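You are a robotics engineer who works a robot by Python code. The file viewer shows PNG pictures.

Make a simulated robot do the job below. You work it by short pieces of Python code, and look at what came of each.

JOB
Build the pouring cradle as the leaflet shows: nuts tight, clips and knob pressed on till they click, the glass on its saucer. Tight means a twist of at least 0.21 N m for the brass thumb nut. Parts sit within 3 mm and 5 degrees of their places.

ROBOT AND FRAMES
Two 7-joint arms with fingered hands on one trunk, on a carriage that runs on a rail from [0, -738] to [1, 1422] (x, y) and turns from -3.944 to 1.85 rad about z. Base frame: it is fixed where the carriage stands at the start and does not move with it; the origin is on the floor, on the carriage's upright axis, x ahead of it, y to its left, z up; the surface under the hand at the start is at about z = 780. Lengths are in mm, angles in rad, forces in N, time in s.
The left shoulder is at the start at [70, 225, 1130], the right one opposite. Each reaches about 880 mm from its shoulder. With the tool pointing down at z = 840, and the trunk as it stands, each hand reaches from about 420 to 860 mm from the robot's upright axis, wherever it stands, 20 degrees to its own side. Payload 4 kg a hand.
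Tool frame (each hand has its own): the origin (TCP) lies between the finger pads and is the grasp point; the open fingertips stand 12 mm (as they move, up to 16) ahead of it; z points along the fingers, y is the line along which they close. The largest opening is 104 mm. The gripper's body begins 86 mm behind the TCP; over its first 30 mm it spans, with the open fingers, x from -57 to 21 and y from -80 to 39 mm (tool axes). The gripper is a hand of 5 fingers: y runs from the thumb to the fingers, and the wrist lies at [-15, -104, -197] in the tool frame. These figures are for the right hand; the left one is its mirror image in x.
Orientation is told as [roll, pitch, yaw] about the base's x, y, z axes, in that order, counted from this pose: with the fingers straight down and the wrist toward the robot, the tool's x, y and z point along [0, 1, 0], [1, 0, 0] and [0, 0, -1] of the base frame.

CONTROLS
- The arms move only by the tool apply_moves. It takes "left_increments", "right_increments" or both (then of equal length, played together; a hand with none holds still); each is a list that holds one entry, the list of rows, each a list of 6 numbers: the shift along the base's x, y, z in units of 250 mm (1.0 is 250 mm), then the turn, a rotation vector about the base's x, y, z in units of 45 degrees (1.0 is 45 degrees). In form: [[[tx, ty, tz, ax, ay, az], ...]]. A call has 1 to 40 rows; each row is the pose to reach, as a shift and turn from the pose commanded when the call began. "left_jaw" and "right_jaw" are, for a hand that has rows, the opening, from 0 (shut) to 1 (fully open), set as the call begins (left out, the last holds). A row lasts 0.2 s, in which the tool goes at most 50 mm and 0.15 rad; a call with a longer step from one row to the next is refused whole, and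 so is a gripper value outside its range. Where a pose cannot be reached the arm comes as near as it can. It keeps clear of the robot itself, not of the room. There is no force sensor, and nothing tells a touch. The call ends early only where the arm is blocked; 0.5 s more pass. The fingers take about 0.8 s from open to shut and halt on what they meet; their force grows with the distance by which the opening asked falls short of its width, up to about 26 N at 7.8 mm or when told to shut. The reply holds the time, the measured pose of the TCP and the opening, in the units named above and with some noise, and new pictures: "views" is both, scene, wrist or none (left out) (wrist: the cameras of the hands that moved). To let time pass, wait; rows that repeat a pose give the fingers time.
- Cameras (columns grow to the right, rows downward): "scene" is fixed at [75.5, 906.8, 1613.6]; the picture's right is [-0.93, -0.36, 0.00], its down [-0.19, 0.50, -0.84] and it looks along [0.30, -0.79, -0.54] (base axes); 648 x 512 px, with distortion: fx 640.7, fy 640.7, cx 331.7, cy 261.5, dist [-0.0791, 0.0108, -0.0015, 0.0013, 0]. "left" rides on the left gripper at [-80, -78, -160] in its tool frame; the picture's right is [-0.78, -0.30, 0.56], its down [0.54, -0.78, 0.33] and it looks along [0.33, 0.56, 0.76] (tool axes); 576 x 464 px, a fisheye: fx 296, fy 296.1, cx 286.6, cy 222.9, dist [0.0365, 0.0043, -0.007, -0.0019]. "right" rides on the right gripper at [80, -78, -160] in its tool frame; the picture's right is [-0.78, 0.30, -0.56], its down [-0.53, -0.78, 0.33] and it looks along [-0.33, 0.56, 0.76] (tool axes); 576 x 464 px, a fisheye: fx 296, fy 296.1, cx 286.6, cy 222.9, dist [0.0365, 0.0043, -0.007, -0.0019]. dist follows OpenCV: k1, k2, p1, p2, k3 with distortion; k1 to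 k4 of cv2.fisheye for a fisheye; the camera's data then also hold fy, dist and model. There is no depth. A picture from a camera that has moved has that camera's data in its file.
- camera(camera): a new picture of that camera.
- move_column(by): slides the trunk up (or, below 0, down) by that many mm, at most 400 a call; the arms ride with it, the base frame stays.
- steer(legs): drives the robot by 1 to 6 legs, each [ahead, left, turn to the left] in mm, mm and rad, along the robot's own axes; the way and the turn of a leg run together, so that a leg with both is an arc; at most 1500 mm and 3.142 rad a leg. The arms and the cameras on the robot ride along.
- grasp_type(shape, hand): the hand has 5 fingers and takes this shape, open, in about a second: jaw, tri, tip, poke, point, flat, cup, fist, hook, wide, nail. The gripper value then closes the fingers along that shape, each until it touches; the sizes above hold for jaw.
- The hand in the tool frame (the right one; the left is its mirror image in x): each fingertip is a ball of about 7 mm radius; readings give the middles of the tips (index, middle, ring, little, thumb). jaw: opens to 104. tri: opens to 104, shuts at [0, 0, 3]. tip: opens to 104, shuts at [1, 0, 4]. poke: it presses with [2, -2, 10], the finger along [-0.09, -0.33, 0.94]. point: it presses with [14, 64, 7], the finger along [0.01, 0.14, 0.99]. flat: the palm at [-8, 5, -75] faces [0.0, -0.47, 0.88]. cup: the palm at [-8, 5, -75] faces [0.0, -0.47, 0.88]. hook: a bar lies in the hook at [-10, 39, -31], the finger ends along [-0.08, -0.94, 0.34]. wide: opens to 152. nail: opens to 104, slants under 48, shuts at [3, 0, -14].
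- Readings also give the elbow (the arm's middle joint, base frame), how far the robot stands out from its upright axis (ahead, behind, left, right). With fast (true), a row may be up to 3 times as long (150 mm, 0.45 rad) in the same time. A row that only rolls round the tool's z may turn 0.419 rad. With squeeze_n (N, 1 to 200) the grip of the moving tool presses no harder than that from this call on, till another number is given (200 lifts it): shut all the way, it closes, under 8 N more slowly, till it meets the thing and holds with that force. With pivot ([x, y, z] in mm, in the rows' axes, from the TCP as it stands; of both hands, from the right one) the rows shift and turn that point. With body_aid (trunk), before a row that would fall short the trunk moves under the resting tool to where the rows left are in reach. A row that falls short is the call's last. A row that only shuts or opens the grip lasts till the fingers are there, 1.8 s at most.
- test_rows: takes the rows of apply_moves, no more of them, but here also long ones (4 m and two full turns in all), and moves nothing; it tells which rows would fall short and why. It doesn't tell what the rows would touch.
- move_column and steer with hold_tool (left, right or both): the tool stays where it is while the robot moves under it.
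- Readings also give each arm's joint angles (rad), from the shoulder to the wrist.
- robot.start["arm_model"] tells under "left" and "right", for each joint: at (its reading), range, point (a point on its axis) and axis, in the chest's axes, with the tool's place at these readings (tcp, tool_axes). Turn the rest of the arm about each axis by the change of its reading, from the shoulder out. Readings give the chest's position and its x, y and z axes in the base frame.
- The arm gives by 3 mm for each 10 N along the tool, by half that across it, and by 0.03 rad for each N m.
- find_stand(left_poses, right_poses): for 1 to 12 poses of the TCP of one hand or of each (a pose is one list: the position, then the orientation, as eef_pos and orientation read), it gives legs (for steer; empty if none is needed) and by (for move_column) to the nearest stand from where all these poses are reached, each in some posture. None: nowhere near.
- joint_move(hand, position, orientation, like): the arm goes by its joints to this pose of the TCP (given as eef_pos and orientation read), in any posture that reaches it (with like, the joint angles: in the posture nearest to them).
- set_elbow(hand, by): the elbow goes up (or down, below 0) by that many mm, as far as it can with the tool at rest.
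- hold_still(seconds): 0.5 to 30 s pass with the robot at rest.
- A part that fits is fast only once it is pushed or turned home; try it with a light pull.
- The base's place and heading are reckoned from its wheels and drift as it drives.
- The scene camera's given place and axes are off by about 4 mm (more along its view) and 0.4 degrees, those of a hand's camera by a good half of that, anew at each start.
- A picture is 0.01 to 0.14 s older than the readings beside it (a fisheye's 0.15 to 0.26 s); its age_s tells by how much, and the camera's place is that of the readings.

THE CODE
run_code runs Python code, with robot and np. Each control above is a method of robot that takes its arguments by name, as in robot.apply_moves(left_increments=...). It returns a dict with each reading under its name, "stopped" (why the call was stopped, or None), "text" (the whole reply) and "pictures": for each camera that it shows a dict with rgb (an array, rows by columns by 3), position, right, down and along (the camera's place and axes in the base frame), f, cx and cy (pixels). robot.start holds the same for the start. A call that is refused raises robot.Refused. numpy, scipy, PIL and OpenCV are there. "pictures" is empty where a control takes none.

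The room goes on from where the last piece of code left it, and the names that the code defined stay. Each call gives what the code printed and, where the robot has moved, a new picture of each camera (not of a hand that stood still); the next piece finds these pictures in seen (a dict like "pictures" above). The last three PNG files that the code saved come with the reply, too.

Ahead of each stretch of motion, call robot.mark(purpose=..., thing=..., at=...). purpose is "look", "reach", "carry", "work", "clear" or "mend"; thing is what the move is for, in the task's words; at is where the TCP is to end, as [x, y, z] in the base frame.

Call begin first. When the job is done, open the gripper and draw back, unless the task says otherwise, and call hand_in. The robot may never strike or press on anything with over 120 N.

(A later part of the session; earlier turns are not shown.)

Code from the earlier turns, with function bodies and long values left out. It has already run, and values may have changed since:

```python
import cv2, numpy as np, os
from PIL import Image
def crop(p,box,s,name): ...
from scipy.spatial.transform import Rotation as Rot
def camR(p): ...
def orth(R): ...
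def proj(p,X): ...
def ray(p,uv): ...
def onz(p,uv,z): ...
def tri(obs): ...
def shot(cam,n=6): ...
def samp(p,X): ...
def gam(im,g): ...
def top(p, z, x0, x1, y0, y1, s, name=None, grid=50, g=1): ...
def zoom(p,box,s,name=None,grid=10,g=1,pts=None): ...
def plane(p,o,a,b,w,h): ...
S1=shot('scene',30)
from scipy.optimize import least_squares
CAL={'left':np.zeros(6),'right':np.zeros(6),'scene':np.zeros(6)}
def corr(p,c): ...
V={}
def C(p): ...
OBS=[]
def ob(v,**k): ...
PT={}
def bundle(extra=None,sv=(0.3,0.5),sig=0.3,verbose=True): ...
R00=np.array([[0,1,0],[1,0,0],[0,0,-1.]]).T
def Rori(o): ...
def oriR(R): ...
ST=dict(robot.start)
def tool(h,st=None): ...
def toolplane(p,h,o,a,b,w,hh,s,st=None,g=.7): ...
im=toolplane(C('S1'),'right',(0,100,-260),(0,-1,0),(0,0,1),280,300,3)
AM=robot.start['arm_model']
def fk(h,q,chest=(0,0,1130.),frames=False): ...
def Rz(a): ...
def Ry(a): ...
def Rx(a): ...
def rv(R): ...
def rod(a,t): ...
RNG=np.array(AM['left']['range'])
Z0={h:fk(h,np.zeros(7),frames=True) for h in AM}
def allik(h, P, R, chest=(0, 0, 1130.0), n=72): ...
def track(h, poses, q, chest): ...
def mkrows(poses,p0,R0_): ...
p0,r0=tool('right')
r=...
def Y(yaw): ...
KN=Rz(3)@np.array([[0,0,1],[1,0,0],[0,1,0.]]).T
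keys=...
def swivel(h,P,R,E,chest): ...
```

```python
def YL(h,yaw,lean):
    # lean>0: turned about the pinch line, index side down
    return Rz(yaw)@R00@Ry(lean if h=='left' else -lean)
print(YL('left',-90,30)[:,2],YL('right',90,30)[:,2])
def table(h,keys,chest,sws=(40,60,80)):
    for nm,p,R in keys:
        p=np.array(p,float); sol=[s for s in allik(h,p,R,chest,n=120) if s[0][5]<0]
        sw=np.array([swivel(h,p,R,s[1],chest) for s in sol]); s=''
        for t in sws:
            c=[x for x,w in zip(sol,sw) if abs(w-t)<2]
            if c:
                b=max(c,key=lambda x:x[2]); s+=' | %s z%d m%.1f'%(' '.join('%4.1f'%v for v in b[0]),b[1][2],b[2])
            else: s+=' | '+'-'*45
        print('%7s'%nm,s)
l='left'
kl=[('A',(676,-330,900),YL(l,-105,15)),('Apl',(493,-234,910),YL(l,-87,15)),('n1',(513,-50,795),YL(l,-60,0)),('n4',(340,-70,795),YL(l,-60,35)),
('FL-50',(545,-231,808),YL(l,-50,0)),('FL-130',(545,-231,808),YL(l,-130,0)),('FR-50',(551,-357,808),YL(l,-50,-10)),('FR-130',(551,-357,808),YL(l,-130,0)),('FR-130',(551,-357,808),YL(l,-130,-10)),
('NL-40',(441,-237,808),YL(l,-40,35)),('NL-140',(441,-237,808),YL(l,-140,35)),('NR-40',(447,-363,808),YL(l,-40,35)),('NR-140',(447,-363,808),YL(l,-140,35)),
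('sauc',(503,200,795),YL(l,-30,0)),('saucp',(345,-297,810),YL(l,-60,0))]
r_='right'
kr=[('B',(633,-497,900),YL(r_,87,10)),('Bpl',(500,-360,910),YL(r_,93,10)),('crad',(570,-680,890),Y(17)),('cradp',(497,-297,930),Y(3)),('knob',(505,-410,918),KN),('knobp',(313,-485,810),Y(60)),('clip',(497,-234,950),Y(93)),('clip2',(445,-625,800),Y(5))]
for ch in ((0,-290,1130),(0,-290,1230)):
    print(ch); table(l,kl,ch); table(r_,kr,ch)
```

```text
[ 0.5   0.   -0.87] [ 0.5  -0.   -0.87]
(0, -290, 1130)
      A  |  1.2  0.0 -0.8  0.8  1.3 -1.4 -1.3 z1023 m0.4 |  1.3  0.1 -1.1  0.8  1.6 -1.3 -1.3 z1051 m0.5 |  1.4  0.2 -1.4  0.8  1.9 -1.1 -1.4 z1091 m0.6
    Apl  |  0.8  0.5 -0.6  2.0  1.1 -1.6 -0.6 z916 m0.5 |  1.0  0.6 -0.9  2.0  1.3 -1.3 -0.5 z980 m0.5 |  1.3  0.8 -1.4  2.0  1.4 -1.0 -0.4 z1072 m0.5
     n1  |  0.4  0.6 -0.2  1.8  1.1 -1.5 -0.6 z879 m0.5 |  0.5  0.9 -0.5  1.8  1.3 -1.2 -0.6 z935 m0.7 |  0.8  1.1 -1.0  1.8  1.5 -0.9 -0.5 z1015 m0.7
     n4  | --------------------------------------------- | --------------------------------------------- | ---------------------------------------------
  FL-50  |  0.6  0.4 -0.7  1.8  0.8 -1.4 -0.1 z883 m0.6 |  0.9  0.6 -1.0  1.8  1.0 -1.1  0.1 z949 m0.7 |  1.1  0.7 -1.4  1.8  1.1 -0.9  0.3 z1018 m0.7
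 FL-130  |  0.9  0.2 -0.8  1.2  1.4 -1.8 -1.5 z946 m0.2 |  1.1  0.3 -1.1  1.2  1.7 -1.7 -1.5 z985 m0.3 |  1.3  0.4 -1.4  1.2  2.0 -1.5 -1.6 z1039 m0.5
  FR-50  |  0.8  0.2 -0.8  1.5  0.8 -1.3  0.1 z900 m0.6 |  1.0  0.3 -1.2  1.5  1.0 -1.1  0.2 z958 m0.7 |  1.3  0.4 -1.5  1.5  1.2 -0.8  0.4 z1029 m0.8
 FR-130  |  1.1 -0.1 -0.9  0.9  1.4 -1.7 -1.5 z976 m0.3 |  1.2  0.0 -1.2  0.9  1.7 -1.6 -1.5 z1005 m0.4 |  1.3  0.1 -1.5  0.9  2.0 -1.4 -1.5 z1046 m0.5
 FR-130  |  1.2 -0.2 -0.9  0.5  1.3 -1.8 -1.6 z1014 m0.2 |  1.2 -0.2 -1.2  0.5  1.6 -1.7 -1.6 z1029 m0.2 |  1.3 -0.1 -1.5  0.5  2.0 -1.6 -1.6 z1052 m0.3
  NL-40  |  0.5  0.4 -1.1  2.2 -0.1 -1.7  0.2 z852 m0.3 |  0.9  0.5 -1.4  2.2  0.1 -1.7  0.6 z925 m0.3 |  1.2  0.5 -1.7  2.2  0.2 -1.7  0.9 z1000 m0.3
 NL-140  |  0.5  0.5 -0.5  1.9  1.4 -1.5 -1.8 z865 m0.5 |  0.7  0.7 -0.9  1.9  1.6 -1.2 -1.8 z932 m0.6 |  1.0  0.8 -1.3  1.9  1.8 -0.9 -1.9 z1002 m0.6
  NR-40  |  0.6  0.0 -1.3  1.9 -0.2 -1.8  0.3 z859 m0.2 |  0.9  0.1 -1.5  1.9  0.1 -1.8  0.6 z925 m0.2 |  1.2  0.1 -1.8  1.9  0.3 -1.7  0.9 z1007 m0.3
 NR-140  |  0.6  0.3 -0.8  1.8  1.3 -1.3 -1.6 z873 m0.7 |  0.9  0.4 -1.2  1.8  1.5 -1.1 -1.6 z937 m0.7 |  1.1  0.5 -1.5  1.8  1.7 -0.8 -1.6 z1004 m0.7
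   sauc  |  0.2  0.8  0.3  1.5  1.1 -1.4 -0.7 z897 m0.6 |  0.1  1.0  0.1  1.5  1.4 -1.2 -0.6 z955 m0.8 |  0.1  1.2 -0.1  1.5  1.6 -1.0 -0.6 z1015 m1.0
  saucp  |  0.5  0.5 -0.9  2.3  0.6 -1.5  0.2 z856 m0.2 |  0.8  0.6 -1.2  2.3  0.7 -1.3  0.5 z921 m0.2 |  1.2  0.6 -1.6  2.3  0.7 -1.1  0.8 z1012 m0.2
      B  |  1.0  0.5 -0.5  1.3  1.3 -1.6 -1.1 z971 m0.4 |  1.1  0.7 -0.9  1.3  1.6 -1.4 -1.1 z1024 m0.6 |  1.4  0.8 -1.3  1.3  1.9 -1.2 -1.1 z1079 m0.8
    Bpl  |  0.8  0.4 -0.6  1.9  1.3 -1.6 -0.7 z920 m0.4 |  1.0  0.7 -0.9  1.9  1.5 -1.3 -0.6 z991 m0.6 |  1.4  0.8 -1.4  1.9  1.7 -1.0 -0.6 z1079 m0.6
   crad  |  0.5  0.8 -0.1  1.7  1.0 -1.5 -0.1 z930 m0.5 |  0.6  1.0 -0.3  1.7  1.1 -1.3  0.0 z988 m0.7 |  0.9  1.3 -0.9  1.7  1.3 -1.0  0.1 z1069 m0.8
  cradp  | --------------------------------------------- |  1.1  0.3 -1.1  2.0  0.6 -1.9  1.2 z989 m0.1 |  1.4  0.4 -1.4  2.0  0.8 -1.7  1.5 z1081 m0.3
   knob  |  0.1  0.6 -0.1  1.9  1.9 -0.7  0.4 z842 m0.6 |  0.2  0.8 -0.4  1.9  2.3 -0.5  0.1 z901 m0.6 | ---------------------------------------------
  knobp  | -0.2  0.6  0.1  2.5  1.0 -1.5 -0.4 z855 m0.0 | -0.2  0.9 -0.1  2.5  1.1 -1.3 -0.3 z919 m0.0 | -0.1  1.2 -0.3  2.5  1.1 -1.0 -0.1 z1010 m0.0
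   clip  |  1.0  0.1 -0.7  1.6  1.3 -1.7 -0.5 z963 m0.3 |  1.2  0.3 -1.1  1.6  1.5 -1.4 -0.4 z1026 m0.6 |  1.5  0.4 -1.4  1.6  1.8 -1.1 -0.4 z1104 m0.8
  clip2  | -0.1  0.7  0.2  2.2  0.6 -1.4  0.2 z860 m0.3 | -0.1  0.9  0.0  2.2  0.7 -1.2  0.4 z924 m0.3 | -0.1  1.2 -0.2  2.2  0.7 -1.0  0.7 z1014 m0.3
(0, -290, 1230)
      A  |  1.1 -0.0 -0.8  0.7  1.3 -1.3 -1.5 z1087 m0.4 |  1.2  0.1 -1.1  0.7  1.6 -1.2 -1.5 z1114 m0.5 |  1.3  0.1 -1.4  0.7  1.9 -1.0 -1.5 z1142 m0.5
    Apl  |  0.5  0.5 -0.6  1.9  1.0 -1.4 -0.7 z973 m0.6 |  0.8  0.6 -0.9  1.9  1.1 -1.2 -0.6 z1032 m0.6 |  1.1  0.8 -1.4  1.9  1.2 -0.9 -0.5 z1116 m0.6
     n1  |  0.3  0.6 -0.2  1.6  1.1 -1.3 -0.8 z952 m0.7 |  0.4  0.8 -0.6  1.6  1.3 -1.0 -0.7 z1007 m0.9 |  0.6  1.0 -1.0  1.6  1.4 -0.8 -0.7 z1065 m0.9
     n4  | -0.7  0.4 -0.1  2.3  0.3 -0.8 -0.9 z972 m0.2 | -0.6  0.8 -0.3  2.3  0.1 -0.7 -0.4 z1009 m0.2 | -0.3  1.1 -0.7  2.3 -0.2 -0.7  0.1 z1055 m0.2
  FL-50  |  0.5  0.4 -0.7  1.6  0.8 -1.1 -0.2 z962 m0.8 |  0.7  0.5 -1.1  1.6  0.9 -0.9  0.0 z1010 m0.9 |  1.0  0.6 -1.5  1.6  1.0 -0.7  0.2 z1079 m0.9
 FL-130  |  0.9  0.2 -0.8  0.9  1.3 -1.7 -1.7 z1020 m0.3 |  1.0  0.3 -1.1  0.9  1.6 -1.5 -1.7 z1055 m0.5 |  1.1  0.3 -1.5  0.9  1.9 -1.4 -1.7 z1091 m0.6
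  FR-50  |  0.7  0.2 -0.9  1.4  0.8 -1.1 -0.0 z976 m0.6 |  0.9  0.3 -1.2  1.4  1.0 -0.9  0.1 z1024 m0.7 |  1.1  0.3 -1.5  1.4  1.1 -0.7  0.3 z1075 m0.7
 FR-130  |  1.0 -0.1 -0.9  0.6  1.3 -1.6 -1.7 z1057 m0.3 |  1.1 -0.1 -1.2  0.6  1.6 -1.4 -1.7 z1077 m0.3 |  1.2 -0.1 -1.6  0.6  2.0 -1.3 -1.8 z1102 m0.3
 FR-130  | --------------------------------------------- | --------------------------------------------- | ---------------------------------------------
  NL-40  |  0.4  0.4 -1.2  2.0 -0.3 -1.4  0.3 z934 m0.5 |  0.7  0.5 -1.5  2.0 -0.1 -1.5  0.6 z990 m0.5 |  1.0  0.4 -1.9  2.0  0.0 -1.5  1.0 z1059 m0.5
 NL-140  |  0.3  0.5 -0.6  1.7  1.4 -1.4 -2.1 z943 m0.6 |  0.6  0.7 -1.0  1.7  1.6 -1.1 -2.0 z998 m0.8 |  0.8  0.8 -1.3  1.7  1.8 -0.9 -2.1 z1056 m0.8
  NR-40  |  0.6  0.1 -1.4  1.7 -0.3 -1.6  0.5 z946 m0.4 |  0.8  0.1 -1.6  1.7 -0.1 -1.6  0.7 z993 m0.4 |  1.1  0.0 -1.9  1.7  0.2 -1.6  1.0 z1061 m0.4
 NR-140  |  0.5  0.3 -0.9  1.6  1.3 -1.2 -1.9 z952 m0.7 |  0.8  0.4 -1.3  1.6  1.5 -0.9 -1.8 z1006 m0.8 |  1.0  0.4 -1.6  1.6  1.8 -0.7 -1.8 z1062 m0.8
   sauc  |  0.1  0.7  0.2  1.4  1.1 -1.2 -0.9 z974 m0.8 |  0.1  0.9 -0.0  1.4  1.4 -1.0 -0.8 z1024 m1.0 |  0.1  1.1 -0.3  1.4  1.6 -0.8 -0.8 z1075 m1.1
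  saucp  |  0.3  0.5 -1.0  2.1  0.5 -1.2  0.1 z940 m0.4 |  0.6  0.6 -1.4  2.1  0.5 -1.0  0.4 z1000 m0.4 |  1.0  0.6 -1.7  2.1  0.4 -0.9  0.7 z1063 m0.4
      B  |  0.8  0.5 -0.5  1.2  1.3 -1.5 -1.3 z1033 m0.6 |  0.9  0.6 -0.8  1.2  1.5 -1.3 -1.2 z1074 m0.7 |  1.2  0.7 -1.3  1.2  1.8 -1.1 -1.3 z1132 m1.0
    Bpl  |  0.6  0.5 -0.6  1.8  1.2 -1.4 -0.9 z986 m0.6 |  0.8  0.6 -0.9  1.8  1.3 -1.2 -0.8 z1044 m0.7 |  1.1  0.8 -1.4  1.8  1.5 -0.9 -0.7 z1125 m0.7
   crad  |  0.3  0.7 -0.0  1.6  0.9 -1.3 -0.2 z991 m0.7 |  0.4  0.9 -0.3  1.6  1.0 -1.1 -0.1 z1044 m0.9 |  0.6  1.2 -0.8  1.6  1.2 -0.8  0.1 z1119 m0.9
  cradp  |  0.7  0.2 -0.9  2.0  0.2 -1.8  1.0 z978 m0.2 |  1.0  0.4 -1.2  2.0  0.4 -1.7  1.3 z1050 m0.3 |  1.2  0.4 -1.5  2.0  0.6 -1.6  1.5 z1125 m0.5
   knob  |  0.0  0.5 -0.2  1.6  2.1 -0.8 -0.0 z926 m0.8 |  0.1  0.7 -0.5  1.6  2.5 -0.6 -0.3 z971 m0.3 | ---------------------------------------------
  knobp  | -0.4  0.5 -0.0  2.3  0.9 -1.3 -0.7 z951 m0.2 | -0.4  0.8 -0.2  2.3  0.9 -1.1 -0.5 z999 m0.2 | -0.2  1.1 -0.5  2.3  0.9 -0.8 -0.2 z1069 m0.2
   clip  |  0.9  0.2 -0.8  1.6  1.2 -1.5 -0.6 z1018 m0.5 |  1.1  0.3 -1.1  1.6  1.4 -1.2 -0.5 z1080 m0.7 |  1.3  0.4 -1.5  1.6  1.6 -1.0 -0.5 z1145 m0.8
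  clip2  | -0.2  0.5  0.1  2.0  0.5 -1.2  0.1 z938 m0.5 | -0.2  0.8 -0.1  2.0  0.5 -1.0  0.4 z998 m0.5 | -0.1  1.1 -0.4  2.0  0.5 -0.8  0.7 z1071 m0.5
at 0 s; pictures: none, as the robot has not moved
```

```python
def upd(r):
    global ST
    for k,v in r.items():
        if k!='pictures': ST[k]=v
    if r.get('stopped'): print('STOPPED',r['stopped'])
    return r
def view(name,cam,n=8):
    p=shot(cam,n); p['cam']=cam; p['st']={k:v for k,v in ST.items() if k not in('pictures','arm_model','text')}; V[name]=p; return p
for n in ('S1','L1','R1'): V[n]['st']=dict(robot.start)
robot.mark(purpose='reach',thing='first upright',at=[625,-362,1096])
r=upd(robot.steer(legs=[[0,-290,0]])); print(r['text'])
view('L2','left');view('R2','right');view('S2','scene');
for n in ('L2','R2','S2'): print(V[n]['position'],V[n]['along']*1000)
```

```text
t: 2.6
left_eef_pos: [626.5, -356.3, 1095.6]
left_orientation: [-0.001, 0.001, 0.002]
left_width: 103.6
left_shape: jaw
left_fingertips: [[-6.1, 58.3, 2.5], [11.4, 58.8, 4.2], [28.1, 60.1, -0.8], [42.8, 56.7, -19.4], [0.3, -59.6, 2.2]]
left_joint angles: [1.511, -0.054, -0.934, 1.269, 0.66, -1.841, 0.948]
left_elbow: [410.9, -94.9, 1120.6]
right_eef_pos: [370.1, -807.8, 1029.8]
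right_orientation: [0.0, 0.0, 0.001]
right_width: 103.7
right_shape: jaw
right_fingertips: [[5.3, 57.6, 3.3], [-11.5, 59.3, 4.0], [-27.6, 59.6, 0.0], [-43.6, 57.0, -19.3], [0.0, -57.7, 1.7]]
right_joint angles: [0.223, 2.56, -0.833, 2.039, -0.087, 0.401, 2.248]
right_elbow: [23.2, -712.0, 1401.7]
trunk travel left (down, up): [-625.0, 315.0]
robot x, y, heading: [2.2, -284.5, 0.003]
stands out: [701.0, 228.0, 1929.0, 671.0]
chest position: [-0.2, -287.3, 1130.4]
chest axes: [[1.0, 0.0015, 0.0], [-0.0015, 1.0, -0.0005], [0.0, 0.0005, 1.0]]
[ 547.3 -437.3 1257.4] [ 555.5  335.2 -761. ]
[ 293.2 -727.  1188.7] [ 556.6 -333.1 -761.1]
[  75.5  906.8 1613.6] [ 302.6 -785.2 -540.2]
at 3 s; pictures: scene, right, left
```

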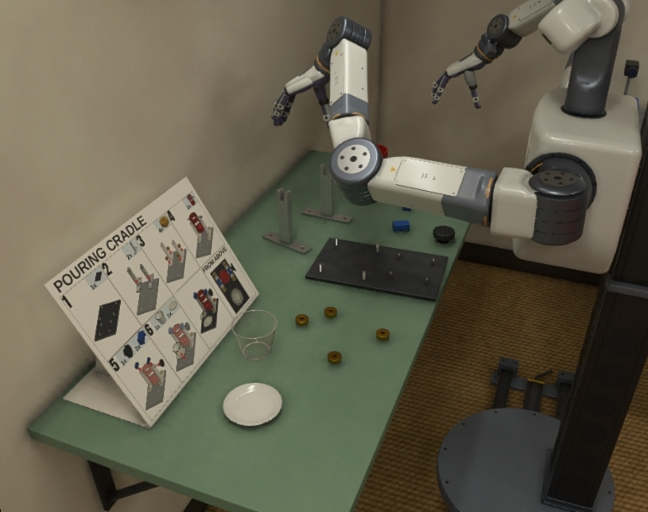

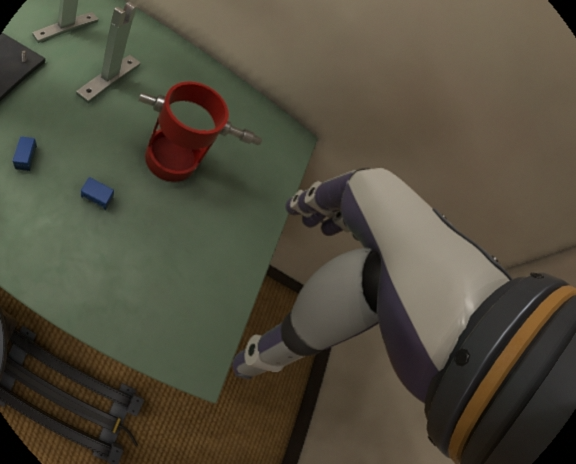

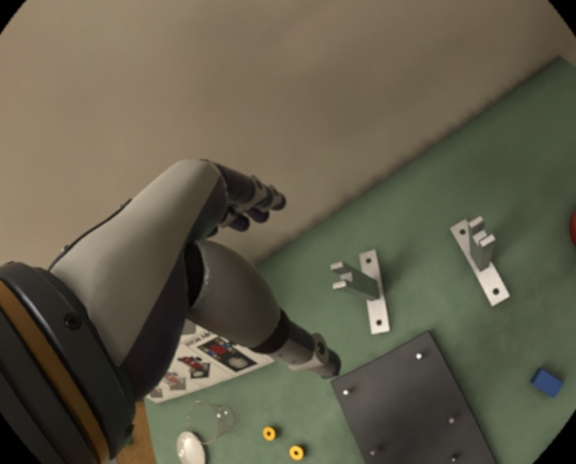

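```python
zoom(V['L2'],(320,205,520,464),5,'a.png',g=.8)
zoom(V['R2'],(0,0,280,215),5,'b.png',g=.7)
zoom(V['S2'],(255,155,460,305),6.5,'c.png',g=.7)
```

```text
at 3 s; pictures: a.png, b.png, c.png
```

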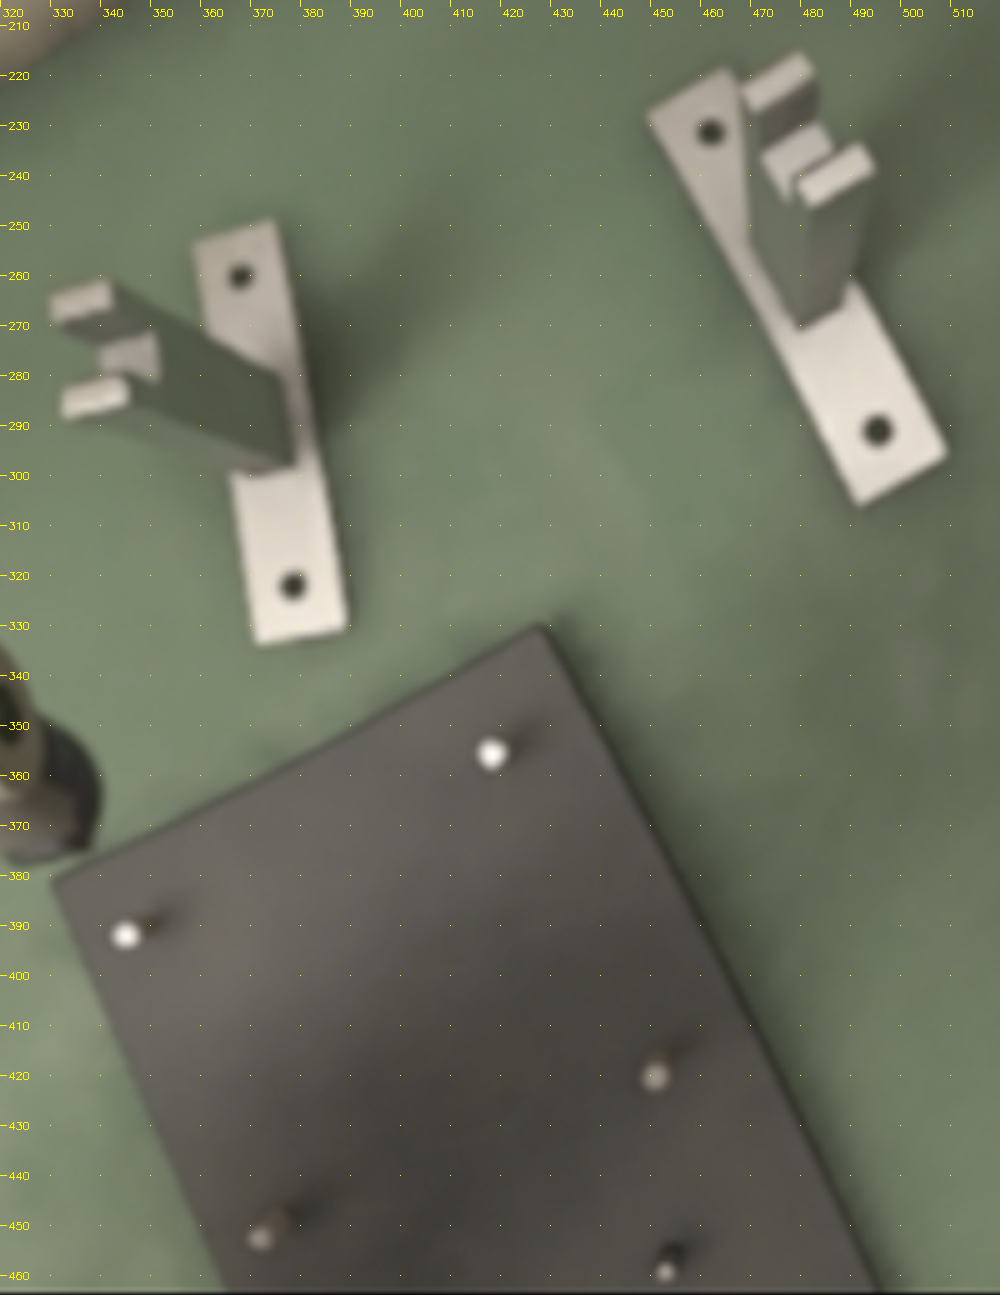

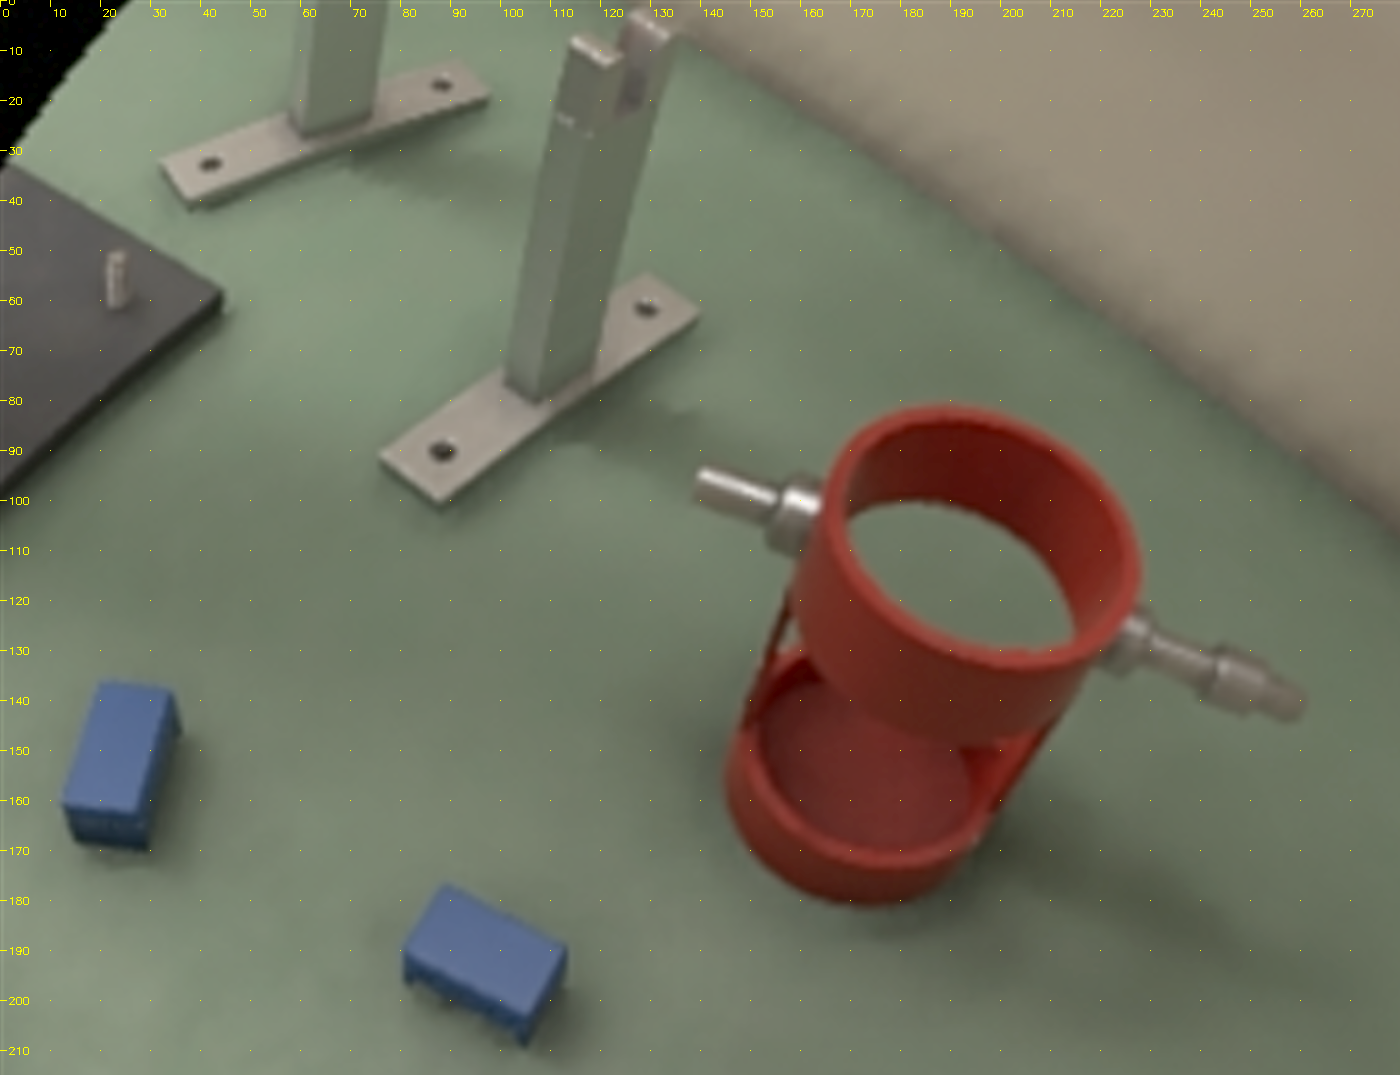

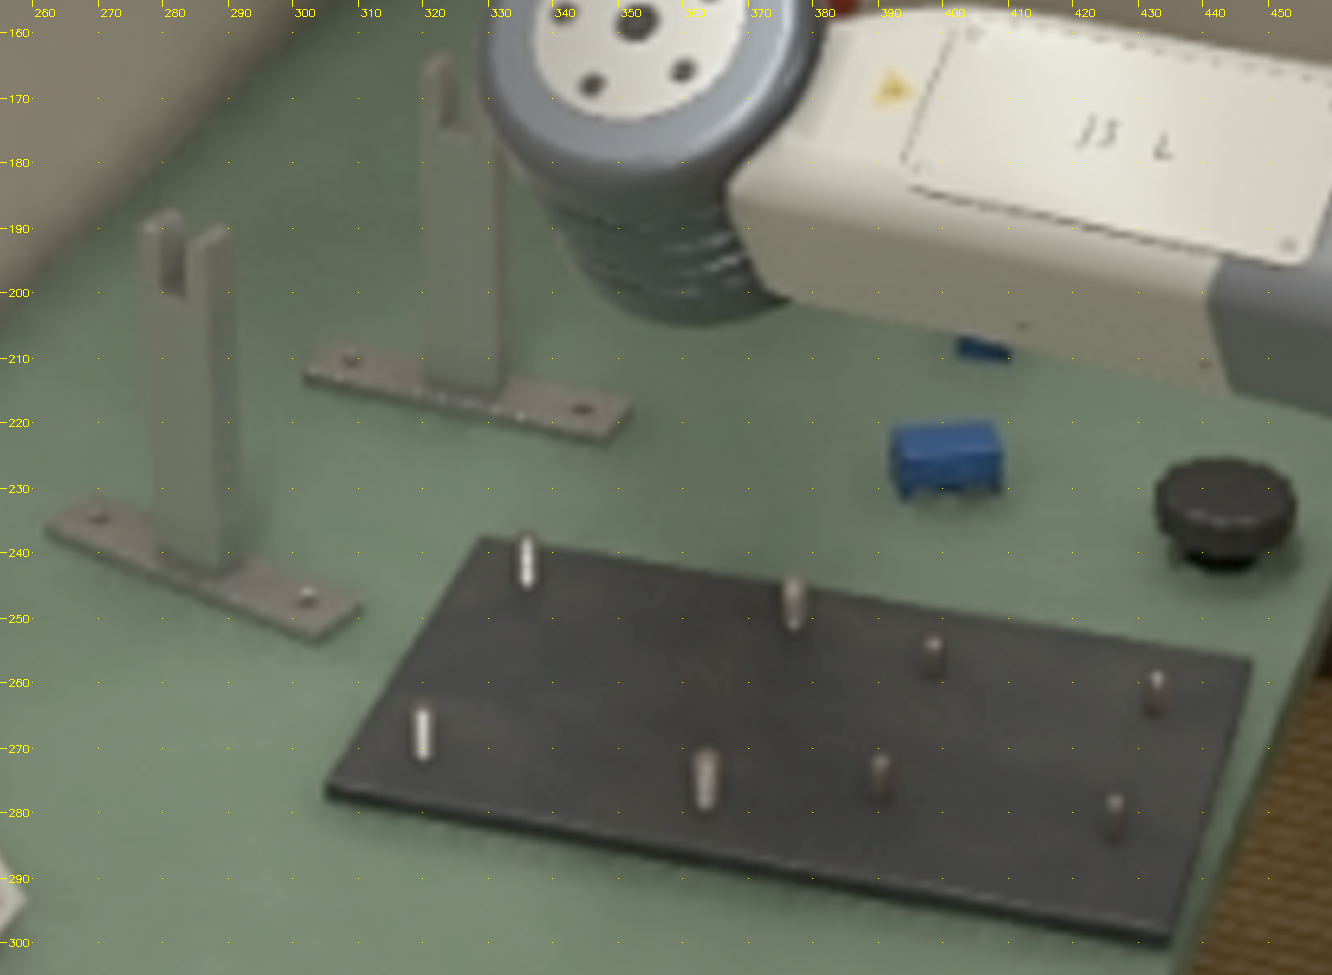

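```python
def blob(v,uv,r=4.5,sign=-1,lev=.5,ch=None):
    p=V[v] if isinstance(v,str) else v
    uv=np.array(uv,float)
    g=(p['rgb'].astype(np.float32)/255)**2.2; g=g.mean(2) if ch is None else g[...,ch]
    for _ in range(3):
        o=np.arange(-r,r+.01,.125); U,W=np.meshgrid(o,o)
        a=sign*cv2.remap(np.ascontiguousarray(g),(U+uv[0]).astype(np.float32),(W+uv[1]).astype(np.float32),cv2.INTER_CUBIC)
        rr=np.hypot(U,W); bg=np.median(a[(rr>r-.7)&(rr<=r)]); pk=a[rr<r*.5].max()
        m=((a>bg+lev*(pk-bg))&(rr<=r)).astype(np.uint8)
        n,lab=cv2.connectedComponents(m); k=lab[np.unravel_index(np.argmax(np.where(rr<r*.5,a,-9)),a.shape)]
        m=lab==k; uv=uv+(U[m].mean(),W[m].mean())
    return uv
def obb(v,sign,r=5,lev=.5,**k):
    for n,uv in k.items():
        u=blob(v,uv,r,sign,lev); 
        if np.linalg.norm(u-uv)>.5: print('blob moved',v,n,uv,u)
        ob(v,**{n:u})
obb('L2',-1,Ah1=(378.7,322),Ah2=(368.2,260.2),Bh1=(495.6,291),Bh2=(462.3,231.4),n1=(269.5,433),n2=(297,452.5))
obb('L2',1,sFL=(345.2,392),sFR=(418.4,355.8),sNR=(451.1,420.2),sNL=(372.1,452.7),lev=.6)
ob('L2',Ap1=(339.2,284.5),Ap2=(336.3,265.2),Bp1=(487.2,239.9),Bp2=(475.7,221.3),cFL=(330,381.3),cFR=(428.2,329.5))
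obb('R2',-1,r=4,Ah1=(42.2,32.8),Ah2=(88.4,17),Bh1=(88.4,90.3),Bh2=(129.4,62))
ob('R2',Bp1=(118.9,9.2),Bp2=(130.7,4.4),sFR=(23.5,51.2),cFR=(44.6,57.8))
ob('R1',sFR=(151,139.9),sNR=(112.9,193),cFR=(171,144.7),cNR=(68.8,320.2))
ob('S1',Ah1=(302.3,247.1),Ah2=(270.2,234.6),Bh2=(309,210.5),Ap1=(287.6,190.8),Ap2=(279.6,188.6),cFL=(304.8,276),cFR=(329,237.3),cNR=(447.8,256.6),cNL=(435.3,299),
   sFL=(320,263.3),sFR=(336,237.4),sNL=(363.7,270.7),sNR=(377,244))
obb('L1',-1,Ah1=(537,223.8),n1=(419.3,383.5),n2=(460.7,398.7)); obb('L1',1,sFL=(524.3,300.7),lev=.6)
SAMEZ=[['n1','n2','n3','n4'],['Ah1','Ah2','Bh1','Bh2'],['Ap1','Ap2','Bp1','Bp2'],['sFL','sNL','sFR','sNR'],['cFL','cFR','cNL','cNR']]
SV={'L1':(2,2),'R1':(2,2)}
def bundle(extra=None,sv=(0.8,0.8),sig=0.25,verbose=True,show=None):
    names=sorted({o[1] for o in OBS if sum(q[1]==o[1] for q in OBS)>1})
    obs=[o for o in OBS if o[1] in names]
    vs=sorted({o[0] for o in obs if V[o[0]]['cam']!='scene'})
    cams=['left','right','scene']
    X0=[PT[n] if n in PT else tri([(C(v),uv) for v,m,uv in obs if m==n])[0] for n in names]
    x0=np.concatenate([CAL[c] for c in cams]+[V[v].get('dv',np.zeros(6)) for v in vs]+X0)
    byv={}
    for v,m,uv in obs: byv.setdefault(v,[]).append((names.index(m),uv))
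    def un(x): return {c:x[6*i:6*i+6] for i,c in enumerate(cams)},{v:x[18+6*i:24+6*i] for i,v in enumerate(vs)},x[18+6*len(vs):].reshape(-1,3)
    def f(x):
        cal,dv,X=un(x); r=[]
        for v,l in byv.items():
            p=corr(V[v],cal[V[v]['cam']]+dv.get(v,0))
            r.append(((proj(p,X[[i for i,_ in l]])-np.array([u for _,u in l]))/sig).ravel())
        for c in cams: r.append(cal[c]/(np.array([5,5,7,7,7,7]) if c=='scene' else np.array([2.4,2.4,3.5,4.2,4.2,4.2])))
        for v in vs: r.append(dv[v]/np.repeat(SV.get(v,sv),3))
        P=dict(zip(names,X))
        for g in SAMEZ:
            z=np.array([P[n][2] for n in g if n in P])
            if len(z)>1: r.append((z-z.mean())/0.1)
        if extra: r.append(np.array(extra(P,cal),float))
        return np.concatenate(r)
    s=least_squares(f,x0,loss='soft_l1',f_scale=2)
    cal,dv,X=un(s.x); CAL.update(cal); PT.update(dict(zip(names,X)))
    for v in vs: V[v]['dv']=dv[v]
    cov=np.linalg.inv(s.jac.T@s.jac); sd=np.sqrt(np.diag(cov)); c_,d_,X_=un(sd)
    if verbose:
        for c in cams: print(c,CAL[c],c_[c])
        for v in vs[-60:]:
            if show is None or v in show: print(v,dv[v])
        for n,x,e in zip(names,X,X_):
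            if show is None or n in show: print(n,x,e.round(1),' '.join('%s:%.1f'%(v,np.linalg.norm(proj(C(v),x)-uv)) for v,m,uv in obs if m==n and np.linalg.norm(proj(C(v),x)-uv)>.35))
bundle()
def dist(a,b): d=PT[b]-PT[a]; return '%s-%s %.2f @%.2f'%(a,b,np.linalg.norm(d),np.degrees(np.arctan2(d[1],d[0])))
for a,b in (('Ah1','Ah2'),('Bh1','Bh2'),('sNL','sFL'),('sNR','sFR'),('sNR','sNL'),('sFR','sFL'),('cFR','cFL'),('cNR','cFR'),('Ap1','Ap2'),('Bp1','Bp2')): print(dist(a,b))
```

```text
blob moved L2 n1 (269.5, 433) [268.28 433.22]
blob moved L2 n2 (297, 452.5) [295.7  452.62]
left [-0.85  3.68  4.56  1.21 -1.47 -0.  ] [1.92 2.4  2.7  2.33 2.33 2.3 ]
right [ 4.12  0.52 -0.45  0.38  0.69  0.75] [2.57 1.98 2.56 2.44 2.39 2.13]
scene [-2.28 -1.45  2.13 -3.05  0.64  1.47] [3.63 3.46 5.33 1.93 2.19 2.09]
L1 [ 0.54 -0.04 -0.9   0.13 -0.17  0.06]
L2 [-0.18  0.34  0.35  0.02 -0.03 -0.01]
R1 [-0.   -0.33 -0.94 -1.3   0.04 -0.39]
R2 [0.36 0.11 0.12 0.21 0.02 0.09]
Ah1 [ 626.06 -316.35  790.73] [2.6 2.4 3. ] S1:0.5
Ah2 [ 726.51 -344.11  790.73] [2.8 2.4 3. ] 
Ap1 [ 663.57 -326.75  932.79] [2.6 2.3 2.7] 
Ap2 [ 686.73 -333.1   932.75] [2.6 2.3 2.7] R1:0.4
Bh1 [ 580.03 -494.02  790.7 ] [2.6 2.4 3. ] 
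Bh2 [ 684.   -498.68  790.71] [2.8 2.4 3. ] 
Bp1 [ 619.14 -495.93  932.8 ] [2.6 2.3 2.7] R1:0.4
Bp2 [ 643.18 -497.11  932.83] [2.6 2.3 2.7] S1:0.4
cFL [ 569.76 -202.85  793.67] [2.5 2.4 3. ] L1:0.4 R1:0.4 S1:0.7
cFR [ 580.57 -380.89  793.7 ] [2.6 2.3 3. ] 
cNR [ 282.42 -398.36  793.68] [2.4 2.3 3. ] 
lf [647.29 -74.38 798.95] [2.7 2.6 3. ] 
n1 [513.14 -50.51 797.74] [2.5 2.6 2.9] 
n2 [467.09 -95.89 797.72] [2.5 2.5 2.9] 
n3 [408.75  34.92 797.75] [2.5 2.8 2.9] 
sFL [ 544.43 -231.64  814.66] [2.5 2.4 2.9] 
sFR [ 551.99 -355.3   814.64] [2.5 2.3 2.9] R2:0.4 S1:0.4
sNL [ 441.01 -237.66  814.67] [2.4 2.3 2.9] 
sNR [ 447.97 -361.52  814.63] [2.4 2.3 2.9] S1:0.5
Ah1-Ah2 104.22 @-15.45
Bh1-Bh2 104.07 @-2.57
sNL-sFL 103.59 @3.33
sNR-sFR 104.21 @3.42
sNR-sNL 124.05 @93.22
sFR-sFL 123.90 @93.50
cFR-cFL 178.37 @93.47
cNR-cFR 298.67 @3.35
Ap1-Ap2 24.01 @-15.32
Bp1-Bp2 24.06 @-2.81
at 3 s; pictures: none, as the robot has not moved
```

```python
CAMN={'left':dict(position=np.array([-80,-78,-160.])),'right':dict(position=np.array([80,-78,-160.]))}
for h,v in (('left','L1'),('right','R1')):
    P,R=fk(h,AM[h]['at']); p=V[v]
    print(h,R.T@(p['position']-P),(orth(camR(p))@R*1000).round(1))
    p=V[v[0]+'2']; P,R=tool(h); print(h,R.T@(p['position']-P),(orth(camR(p))@R*1000).round(1))
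def camtool(h,cal=True):
    sg=1 if h=='right' else -1
    Rr=orth(np.array([[-.7762,.2958,-.5572],[-.5346,-.7771,.332],[-.3348,.5555,.7612]]))
    if h=='left': Rr=Rr*np.array([[1,-1,-1],[-1,1,1],[-1,1,1]])
    p=dict(V['R1' if h=='right' else 'L1']); p['position']=CAMN[h]['position'].copy(); p['right'],p['down'],p['along']=Rr
    return corr(p,CAL[h]) if cal else p
def sphere_pts(p,c,r,n=40):
    d=c-p['position']; d/=np.linalg.norm(d); a=np.cross(d,[0,0,1]); a/=np.linalg.norm(a); b=np.cross(d,a)
    t=np.linspace(0,2*np.pi,n,endpoint=False); return c+r*(np.cos(t)[:,None]*a+np.sin(t)[:,None]*b)
ims=[]
for h,v in (('right','R2'),('left','L2')):
    p=camtool(h); p['rgb']=V[v]['rgb']; sg=1 if h=='right' else -1; row=[]
    for c in ([6*sg,59,3],[0,-60,2]):
        c=np.array(c,float); u=proj(p,c).round()
        row.append(zoom(p,(u[0]-30,u[1]-30,u[0]+30,u[1]+30),9,g=.6,pts=sphere_pts(p,c,7)))
    ims.append(np.hstack(row))
Image.fromarray(np.vstack(ims)).save('a.png')
```

```text
left [ -79.31  -76.88 -159.71] [[-775.7 -296.2  557.2]
 [ 534.8 -777.3  331.3]
 [ 335.   555.1  761.4]]
left [ -81.    -79.52 -161.64] [[-776.4 -294.   557.5]
 [ 533.9 -776.8  333.9]
 [ 334.9  556.9  760.1]]
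right [  81.54  -77.67 -160.04] [[-775.5  296.2 -557.6]
 [-535.5 -776.5  332.2]
 [-334.6  556.2  760.7]]
right [  80.88  -76.82 -158.9 ] [[-775.3  297.4 -557.2]
 [-536.3 -776.   332. ]
 [-333.6  556.3  761.1]]
at 3 s; pictures: a.png
```

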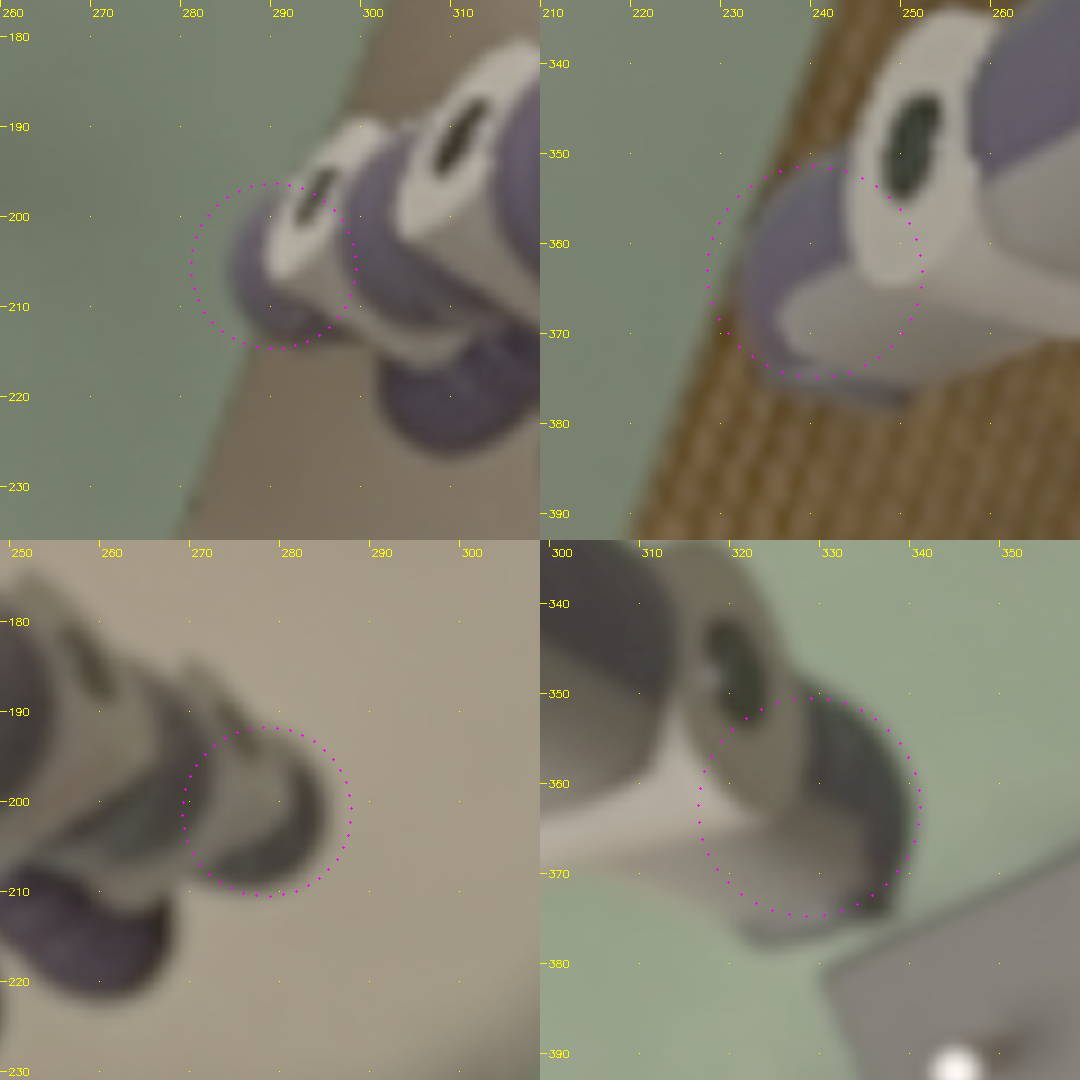

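```python
robot.mark(purpose='reach',thing='first upright',at=[676,-330,1000])
r=upd(robot.move_column(by=100,hold_tool='both'))
r=upd(robot.grasp_type(shape='tri',hand='left')); print(r['text'])
```

```text
t: 5.6
left_eef_pos: [624.5, -357.9, 1096.0]
left_orientation: [-0.001, 0.001, 0.004]
left_width: 101.8
left_shape: tri
left_fingertips: [[-9.3, 57.9, 2.5], [8.9, 59.4, 4.1], [25.5, -7.2, -51.7], [37.0, -8.4, -56.0], [0.3, -59.6, 2.2]]
left_joint angles: [1.328, 0.002, -1.023, 1.379, 0.579, -1.745, 1.018]
left_elbow: [405.7, -77.8, 1154.7]
right_eef_pos: [370.6, -808.0, 1028.1]
right_orientation: [0.0, 0.0, 0.001]
right_width: 103.7
right_shape: jaw
right_fingertips: [[5.3, 57.6, 3.3], [-11.5, 59.3, 4.0], [-27.6, 59.6, 0.0], [-43.6, 57.0, -19.3], [0.0, -57.7, 1.7]]
right_joint angles: [0.155, 2.346, -0.897, 2.084, -0.154, 0.155, 2.176]
right_elbow: [48.3, -764.7, 1450.9]
trunk travel left (down, up): [-725.0, 215.0]
robot x, y, heading: [2.2, -284.6, 0.003]
stands out: [701.0, 228.0, 1930.0, 671.0]
chest position: [0.7, -286.3, 1227.9]
chest axes: [[1.0, 0.0015, 0.0], [-0.0015, 1.0, 0.0], [0.0, 0.0, 1.0]]
at 6 s; pictures: scene
```

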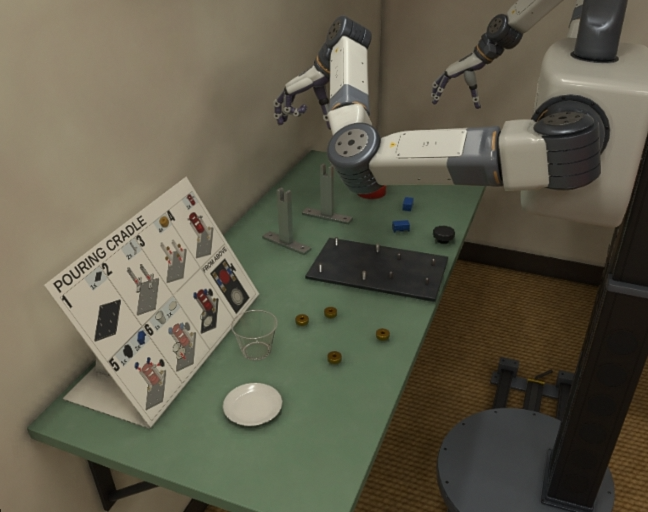

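```python
view('S3','scene',12); view('L3','left')
def handplot(p,h,x,name,s=5):
    im=toolplane(p,h,(x,90,-130),(0,-1,0),(0,0,1),170,160,s)
    for k in range(10,170,20):
        cv2.putText(im,str(k-130),(0,k*s+4),0,.4,(255,255,0)); cv2.putText(im,str(90-k),(k*s-8,12),0,.4,(255,255,0))
        for j in range(10,170,20): cv2.circle(im,(j*s,k*s),1,(255,255,0),-1)
    Image.fromarray(im).save(name)
handplot(C('S3'),'left',35,'a.png')
zoom(V['L3'],(150,130,370,400),3,'b.png',g=.6,grid=20)
```

```text
at 6 s; pictures: a.png, b.png
```

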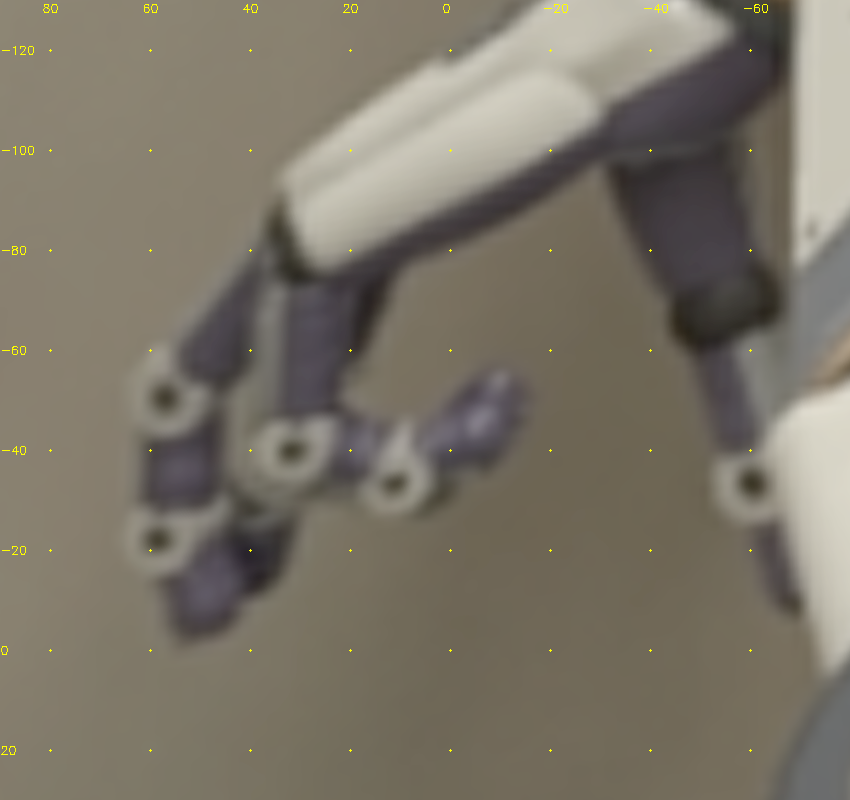

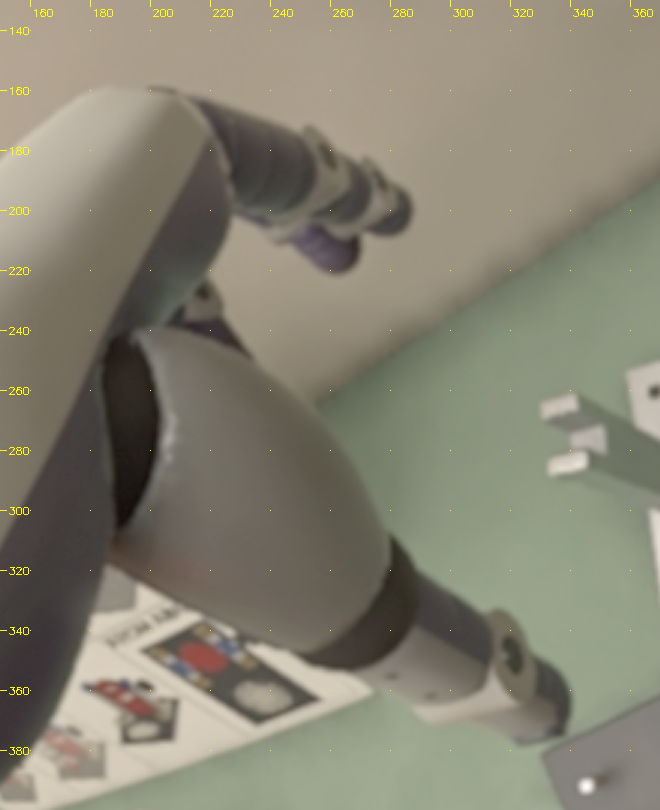

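```python
from scipy.spatial.transform import Slerp
CHEST=np.array([0.4,-286.7,1230.])
CMD={'left':(np.array([625.2,-357.3,1096.3]),Rz(.1)@R00),'right':(np.array([370.,-808.2,1029.]),Rz(.05)@R00)}
def camat(h,P,R):
    p=camtool(h); q=dict(p); q['position']=P+R@p['position']
    for k in ('right','down','along'): q[k]=R@p[k]
    return q
def tcpfrom(v):
    p=C(v); h=p['cam']; c=camtool(h); R=orth(camR(p)).T@orth(camR(c)); return p['position']-R@c['position'],R
def path(start,wps,v=40.,w=.13,ease=2.):
    # flowing path through waypoints; v mm and w rad per row; a waypoint may carry its own v as third entry
    Ps=[start[0]]+[np.array(x[0],float) for x in wps]; Rs=[start[1]]+[x[1] for x in wps]; T=[0]
    for i,x in enumerate(wps):
        vv=x[2] if len(x)>2 else v
        T.append(T[-1]+max(np.linalg.norm(Ps[i+1]-Ps[i])/vv,np.linalg.norm(rv(Rs[i+1]@Rs[i].T))/w,.05))
    n=int(np.ceil(T[-1]+ease-1e-6)); k=(n-ease)/T[-1] if n>ease else 1; T=np.array(T)*k
    sl=Slerp(T,Rot.from_matrix(np.array(Rs))); Ps=np.array(Ps); out=[]
    for i in range(1,n+1):
        ts=np.clip(i-ease*np.linspace(0,1,11),0,T[-1])
        out.append((np.array([np.interp(ts,T,Ps[:,j]).mean() for j in range(3)]),sl(ts).mean().as_matrix()))
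    out[-1]=(Ps[-1],Rs[-1]); return out
def test(h,poses):
    r=robot.test_rows(**{h+'_increments':mkrows(poses,*CMD[h])})
    return r['text'].split('\n')[0]
LOG=[]
def play(left=None,right=None,lj=None,rj=None,**kw):
    a={}; n=max(len(x) for x in (left,right) if x)
    for h,ps,j in (('left',left,lj),('right',right,rj)):
        if ps:
            ps=list(ps)+[ps[-1]]*(n-len(ps)); a[h+'_increments']=mkrows(ps,*CMD[h])
            if j is not None: a[h+'_jaw']=float(j)
    r=upd(robot.apply_moves(**a,**kw))
    for h,ps in (('left',left),('right',right)):
        if ps: CMD[h]=(np.array(ps[-1][0],float),ps[-1][1])
    LOG.append(({k:v for k,v in r.items() if k!='pictures'},dict(CMD)))
    if 'short' in r['text'] or r['stopped']: print('!!',r['text'][:600])
    return r
def go(h,wps,jaw=None,v=40.,w=.13,ease=2.,hold=0,**kw):
    ps=path(CMD[h],wps,v,w,ease); ps+=[ps[-1]]*hold
    return play(**{h:ps,h[0]+'j':jaw},**kw)
def st(h):
    P,R=tool(h); Pf,Rf=fk(h,ST[h+'_joint angles'],CHEST); c,Rc=CMD[h]
    print(h,'t',ST['t'],'cmd',c,'eef-cmd',P-c,'rot',1e3*rv(R@Rc.T),'fk-cmd',Pf-c,1e3*rv(Rf@Rc.T),'w',ST[h+'_width'],'\n  q',ST[h+'_joint angles'],'elbow',ST[h+'_elbow'],'tips',[ST[h+'_fingertips'][i] for i in (0,1,4)])
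st('left');st('right')
# slot depth
for v,uv,a,b in (('L2',(346,276.5),'Ap1','Ap2'),('L2',(479.4,236.5),'Bp1','Bp2'),('S1',(326.2,175),'Bp1','Bp2')):
    c=(PT[a]+PT[b])/2; zs=np.arange(880,935,.5); d=[np.linalg.norm(proj(C(v),[c[0],c[1],z])-uv) for z in zs]; print(zs[np.argmin(d)],min(d))
print(onz(C('L2'),[(468.3,222.9),(480.8,215),(483.2,219.5),(471,227.5)],932.8))
Lh=(np.array([480,-50,930.]),YL('left',-30,0))
print(proj(camat('left',*Lh),[PT[k] for k in ('sFL','sNL','sFR','sNR','n1','n2','n3')]))
ps=path(CMD['left'],[(np.array([540,-200,1040.]),YL('left',-15,0)),Lh]); print(len(ps),test('left',ps))
Ac=(PT['Ah1']+PT['Ah2'])/2; RA=YL('right',90-15.45,-4); PA=np.array([Ac[0],Ac[1],985.])
print(proj(camat('right',PA,RA),[PT[k] for k in ('Ah1','Ah2','Ap1','Ap2','sFL','sFR','sNL','Bh1')]))
table('right',[('A',PA,RA),('A',PA-(0,0,90),RA),('A',(493,-234,920),YL('right',93.4,-4))],CHEST)
```

```text
left t 5.6 cmd [ 625.2 -357.3 1096.3] eef-cmd [-0.7 -0.6 -0.3] rot [-1.    1.    2.26] fk-cmd [-0.14 -0.57  2.25] [-0.54 -0.11 -0.85] w 101.8 
  q [1.328, 0.002, -1.023, 1.379, 0.579, -1.745, 1.018] elbow [405.7, -77.8, 1154.7] tips [[-9.3, 57.9, 2.5], [8.9, 59.4, 4.1], [0.3, -59.6, 2.2]]
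right t 5.6 cmd [ 370.  -808.2 1029. ] eef-cmd [ 0.6  0.2 -0.9] rot [0.   0.   0.13] fk-cmd [ 0.12 -0.1   1.93] [ 1.78 -0.61 -0.94] w 103.7 
  q [0.155, 2.346, -0.897, 2.084, -0.154, 0.155, 2.176] elbow [48.3, -764.7, 1450.9] tips [[5.3, 57.6, 3.3], [-11.5, 59.3, 4.0], [0.0, -57.7, 1.7]]
909.5 1.9884046580722199
911.0 1.7643991413604465
905.5 0.4926073864901021
[[ 646.26 -489.25  932.8 ]
 [ 645.79 -505.69  932.8 ]
 [ 640.12 -504.95  932.8 ]
 [ 640.3  -488.83  932.8 ]]
[[394.27 126.31]
 [482.37 148.  ]
 [428.26  53.59]
 [507.54  64.09]
 [340.81 280.98]
 [398.95 265.32]
 [370.57 408.18]]
12 every row is in reach
[[162.63 289.9 ]
 [236.76 327.68]
 [229.7  282.69]
 [255.19 296.03]
 [117.25 200.13]
 [ 92.66 303.91]
 [ 38.72 179.3 ]
 [100.12 432.19]]
      A  |  1.2  0.2 -0.7  0.9  1.3 -1.5 -0.8 z1109 m0.6 |  1.3  0.3 -1.1  0.9  1.6 -1.3 -0.8 z1144 m0.7 |  1.4  0.3 -1.4  0.9  1.9 -1.2 -0.8 z1181 m0.7
      A  |  1.1  0.1 -0.7  0.8  1.2 -1.3 -1.0 z1078 m0.5 |  1.2  0.2 -1.1  0.8  1.6 -1.2 -0.9 z1107 m0.6 |  1.3  0.3 -1.5  0.8  1.9 -1.0 -1.0 z1143 m0.7
      A  |  0.8  0.2 -0.8  1.5  1.2 -1.5 -0.7 z1009 m0.5 |  1.0  0.3 -1.2  1.5  1.5 -1.2 -0.6 z1068 m0.7 |  1.3  0.4 -1.5  1.5  1.7 -1.0 -0.6 z1140 m0.8
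at 6 s; pictures: scene
```

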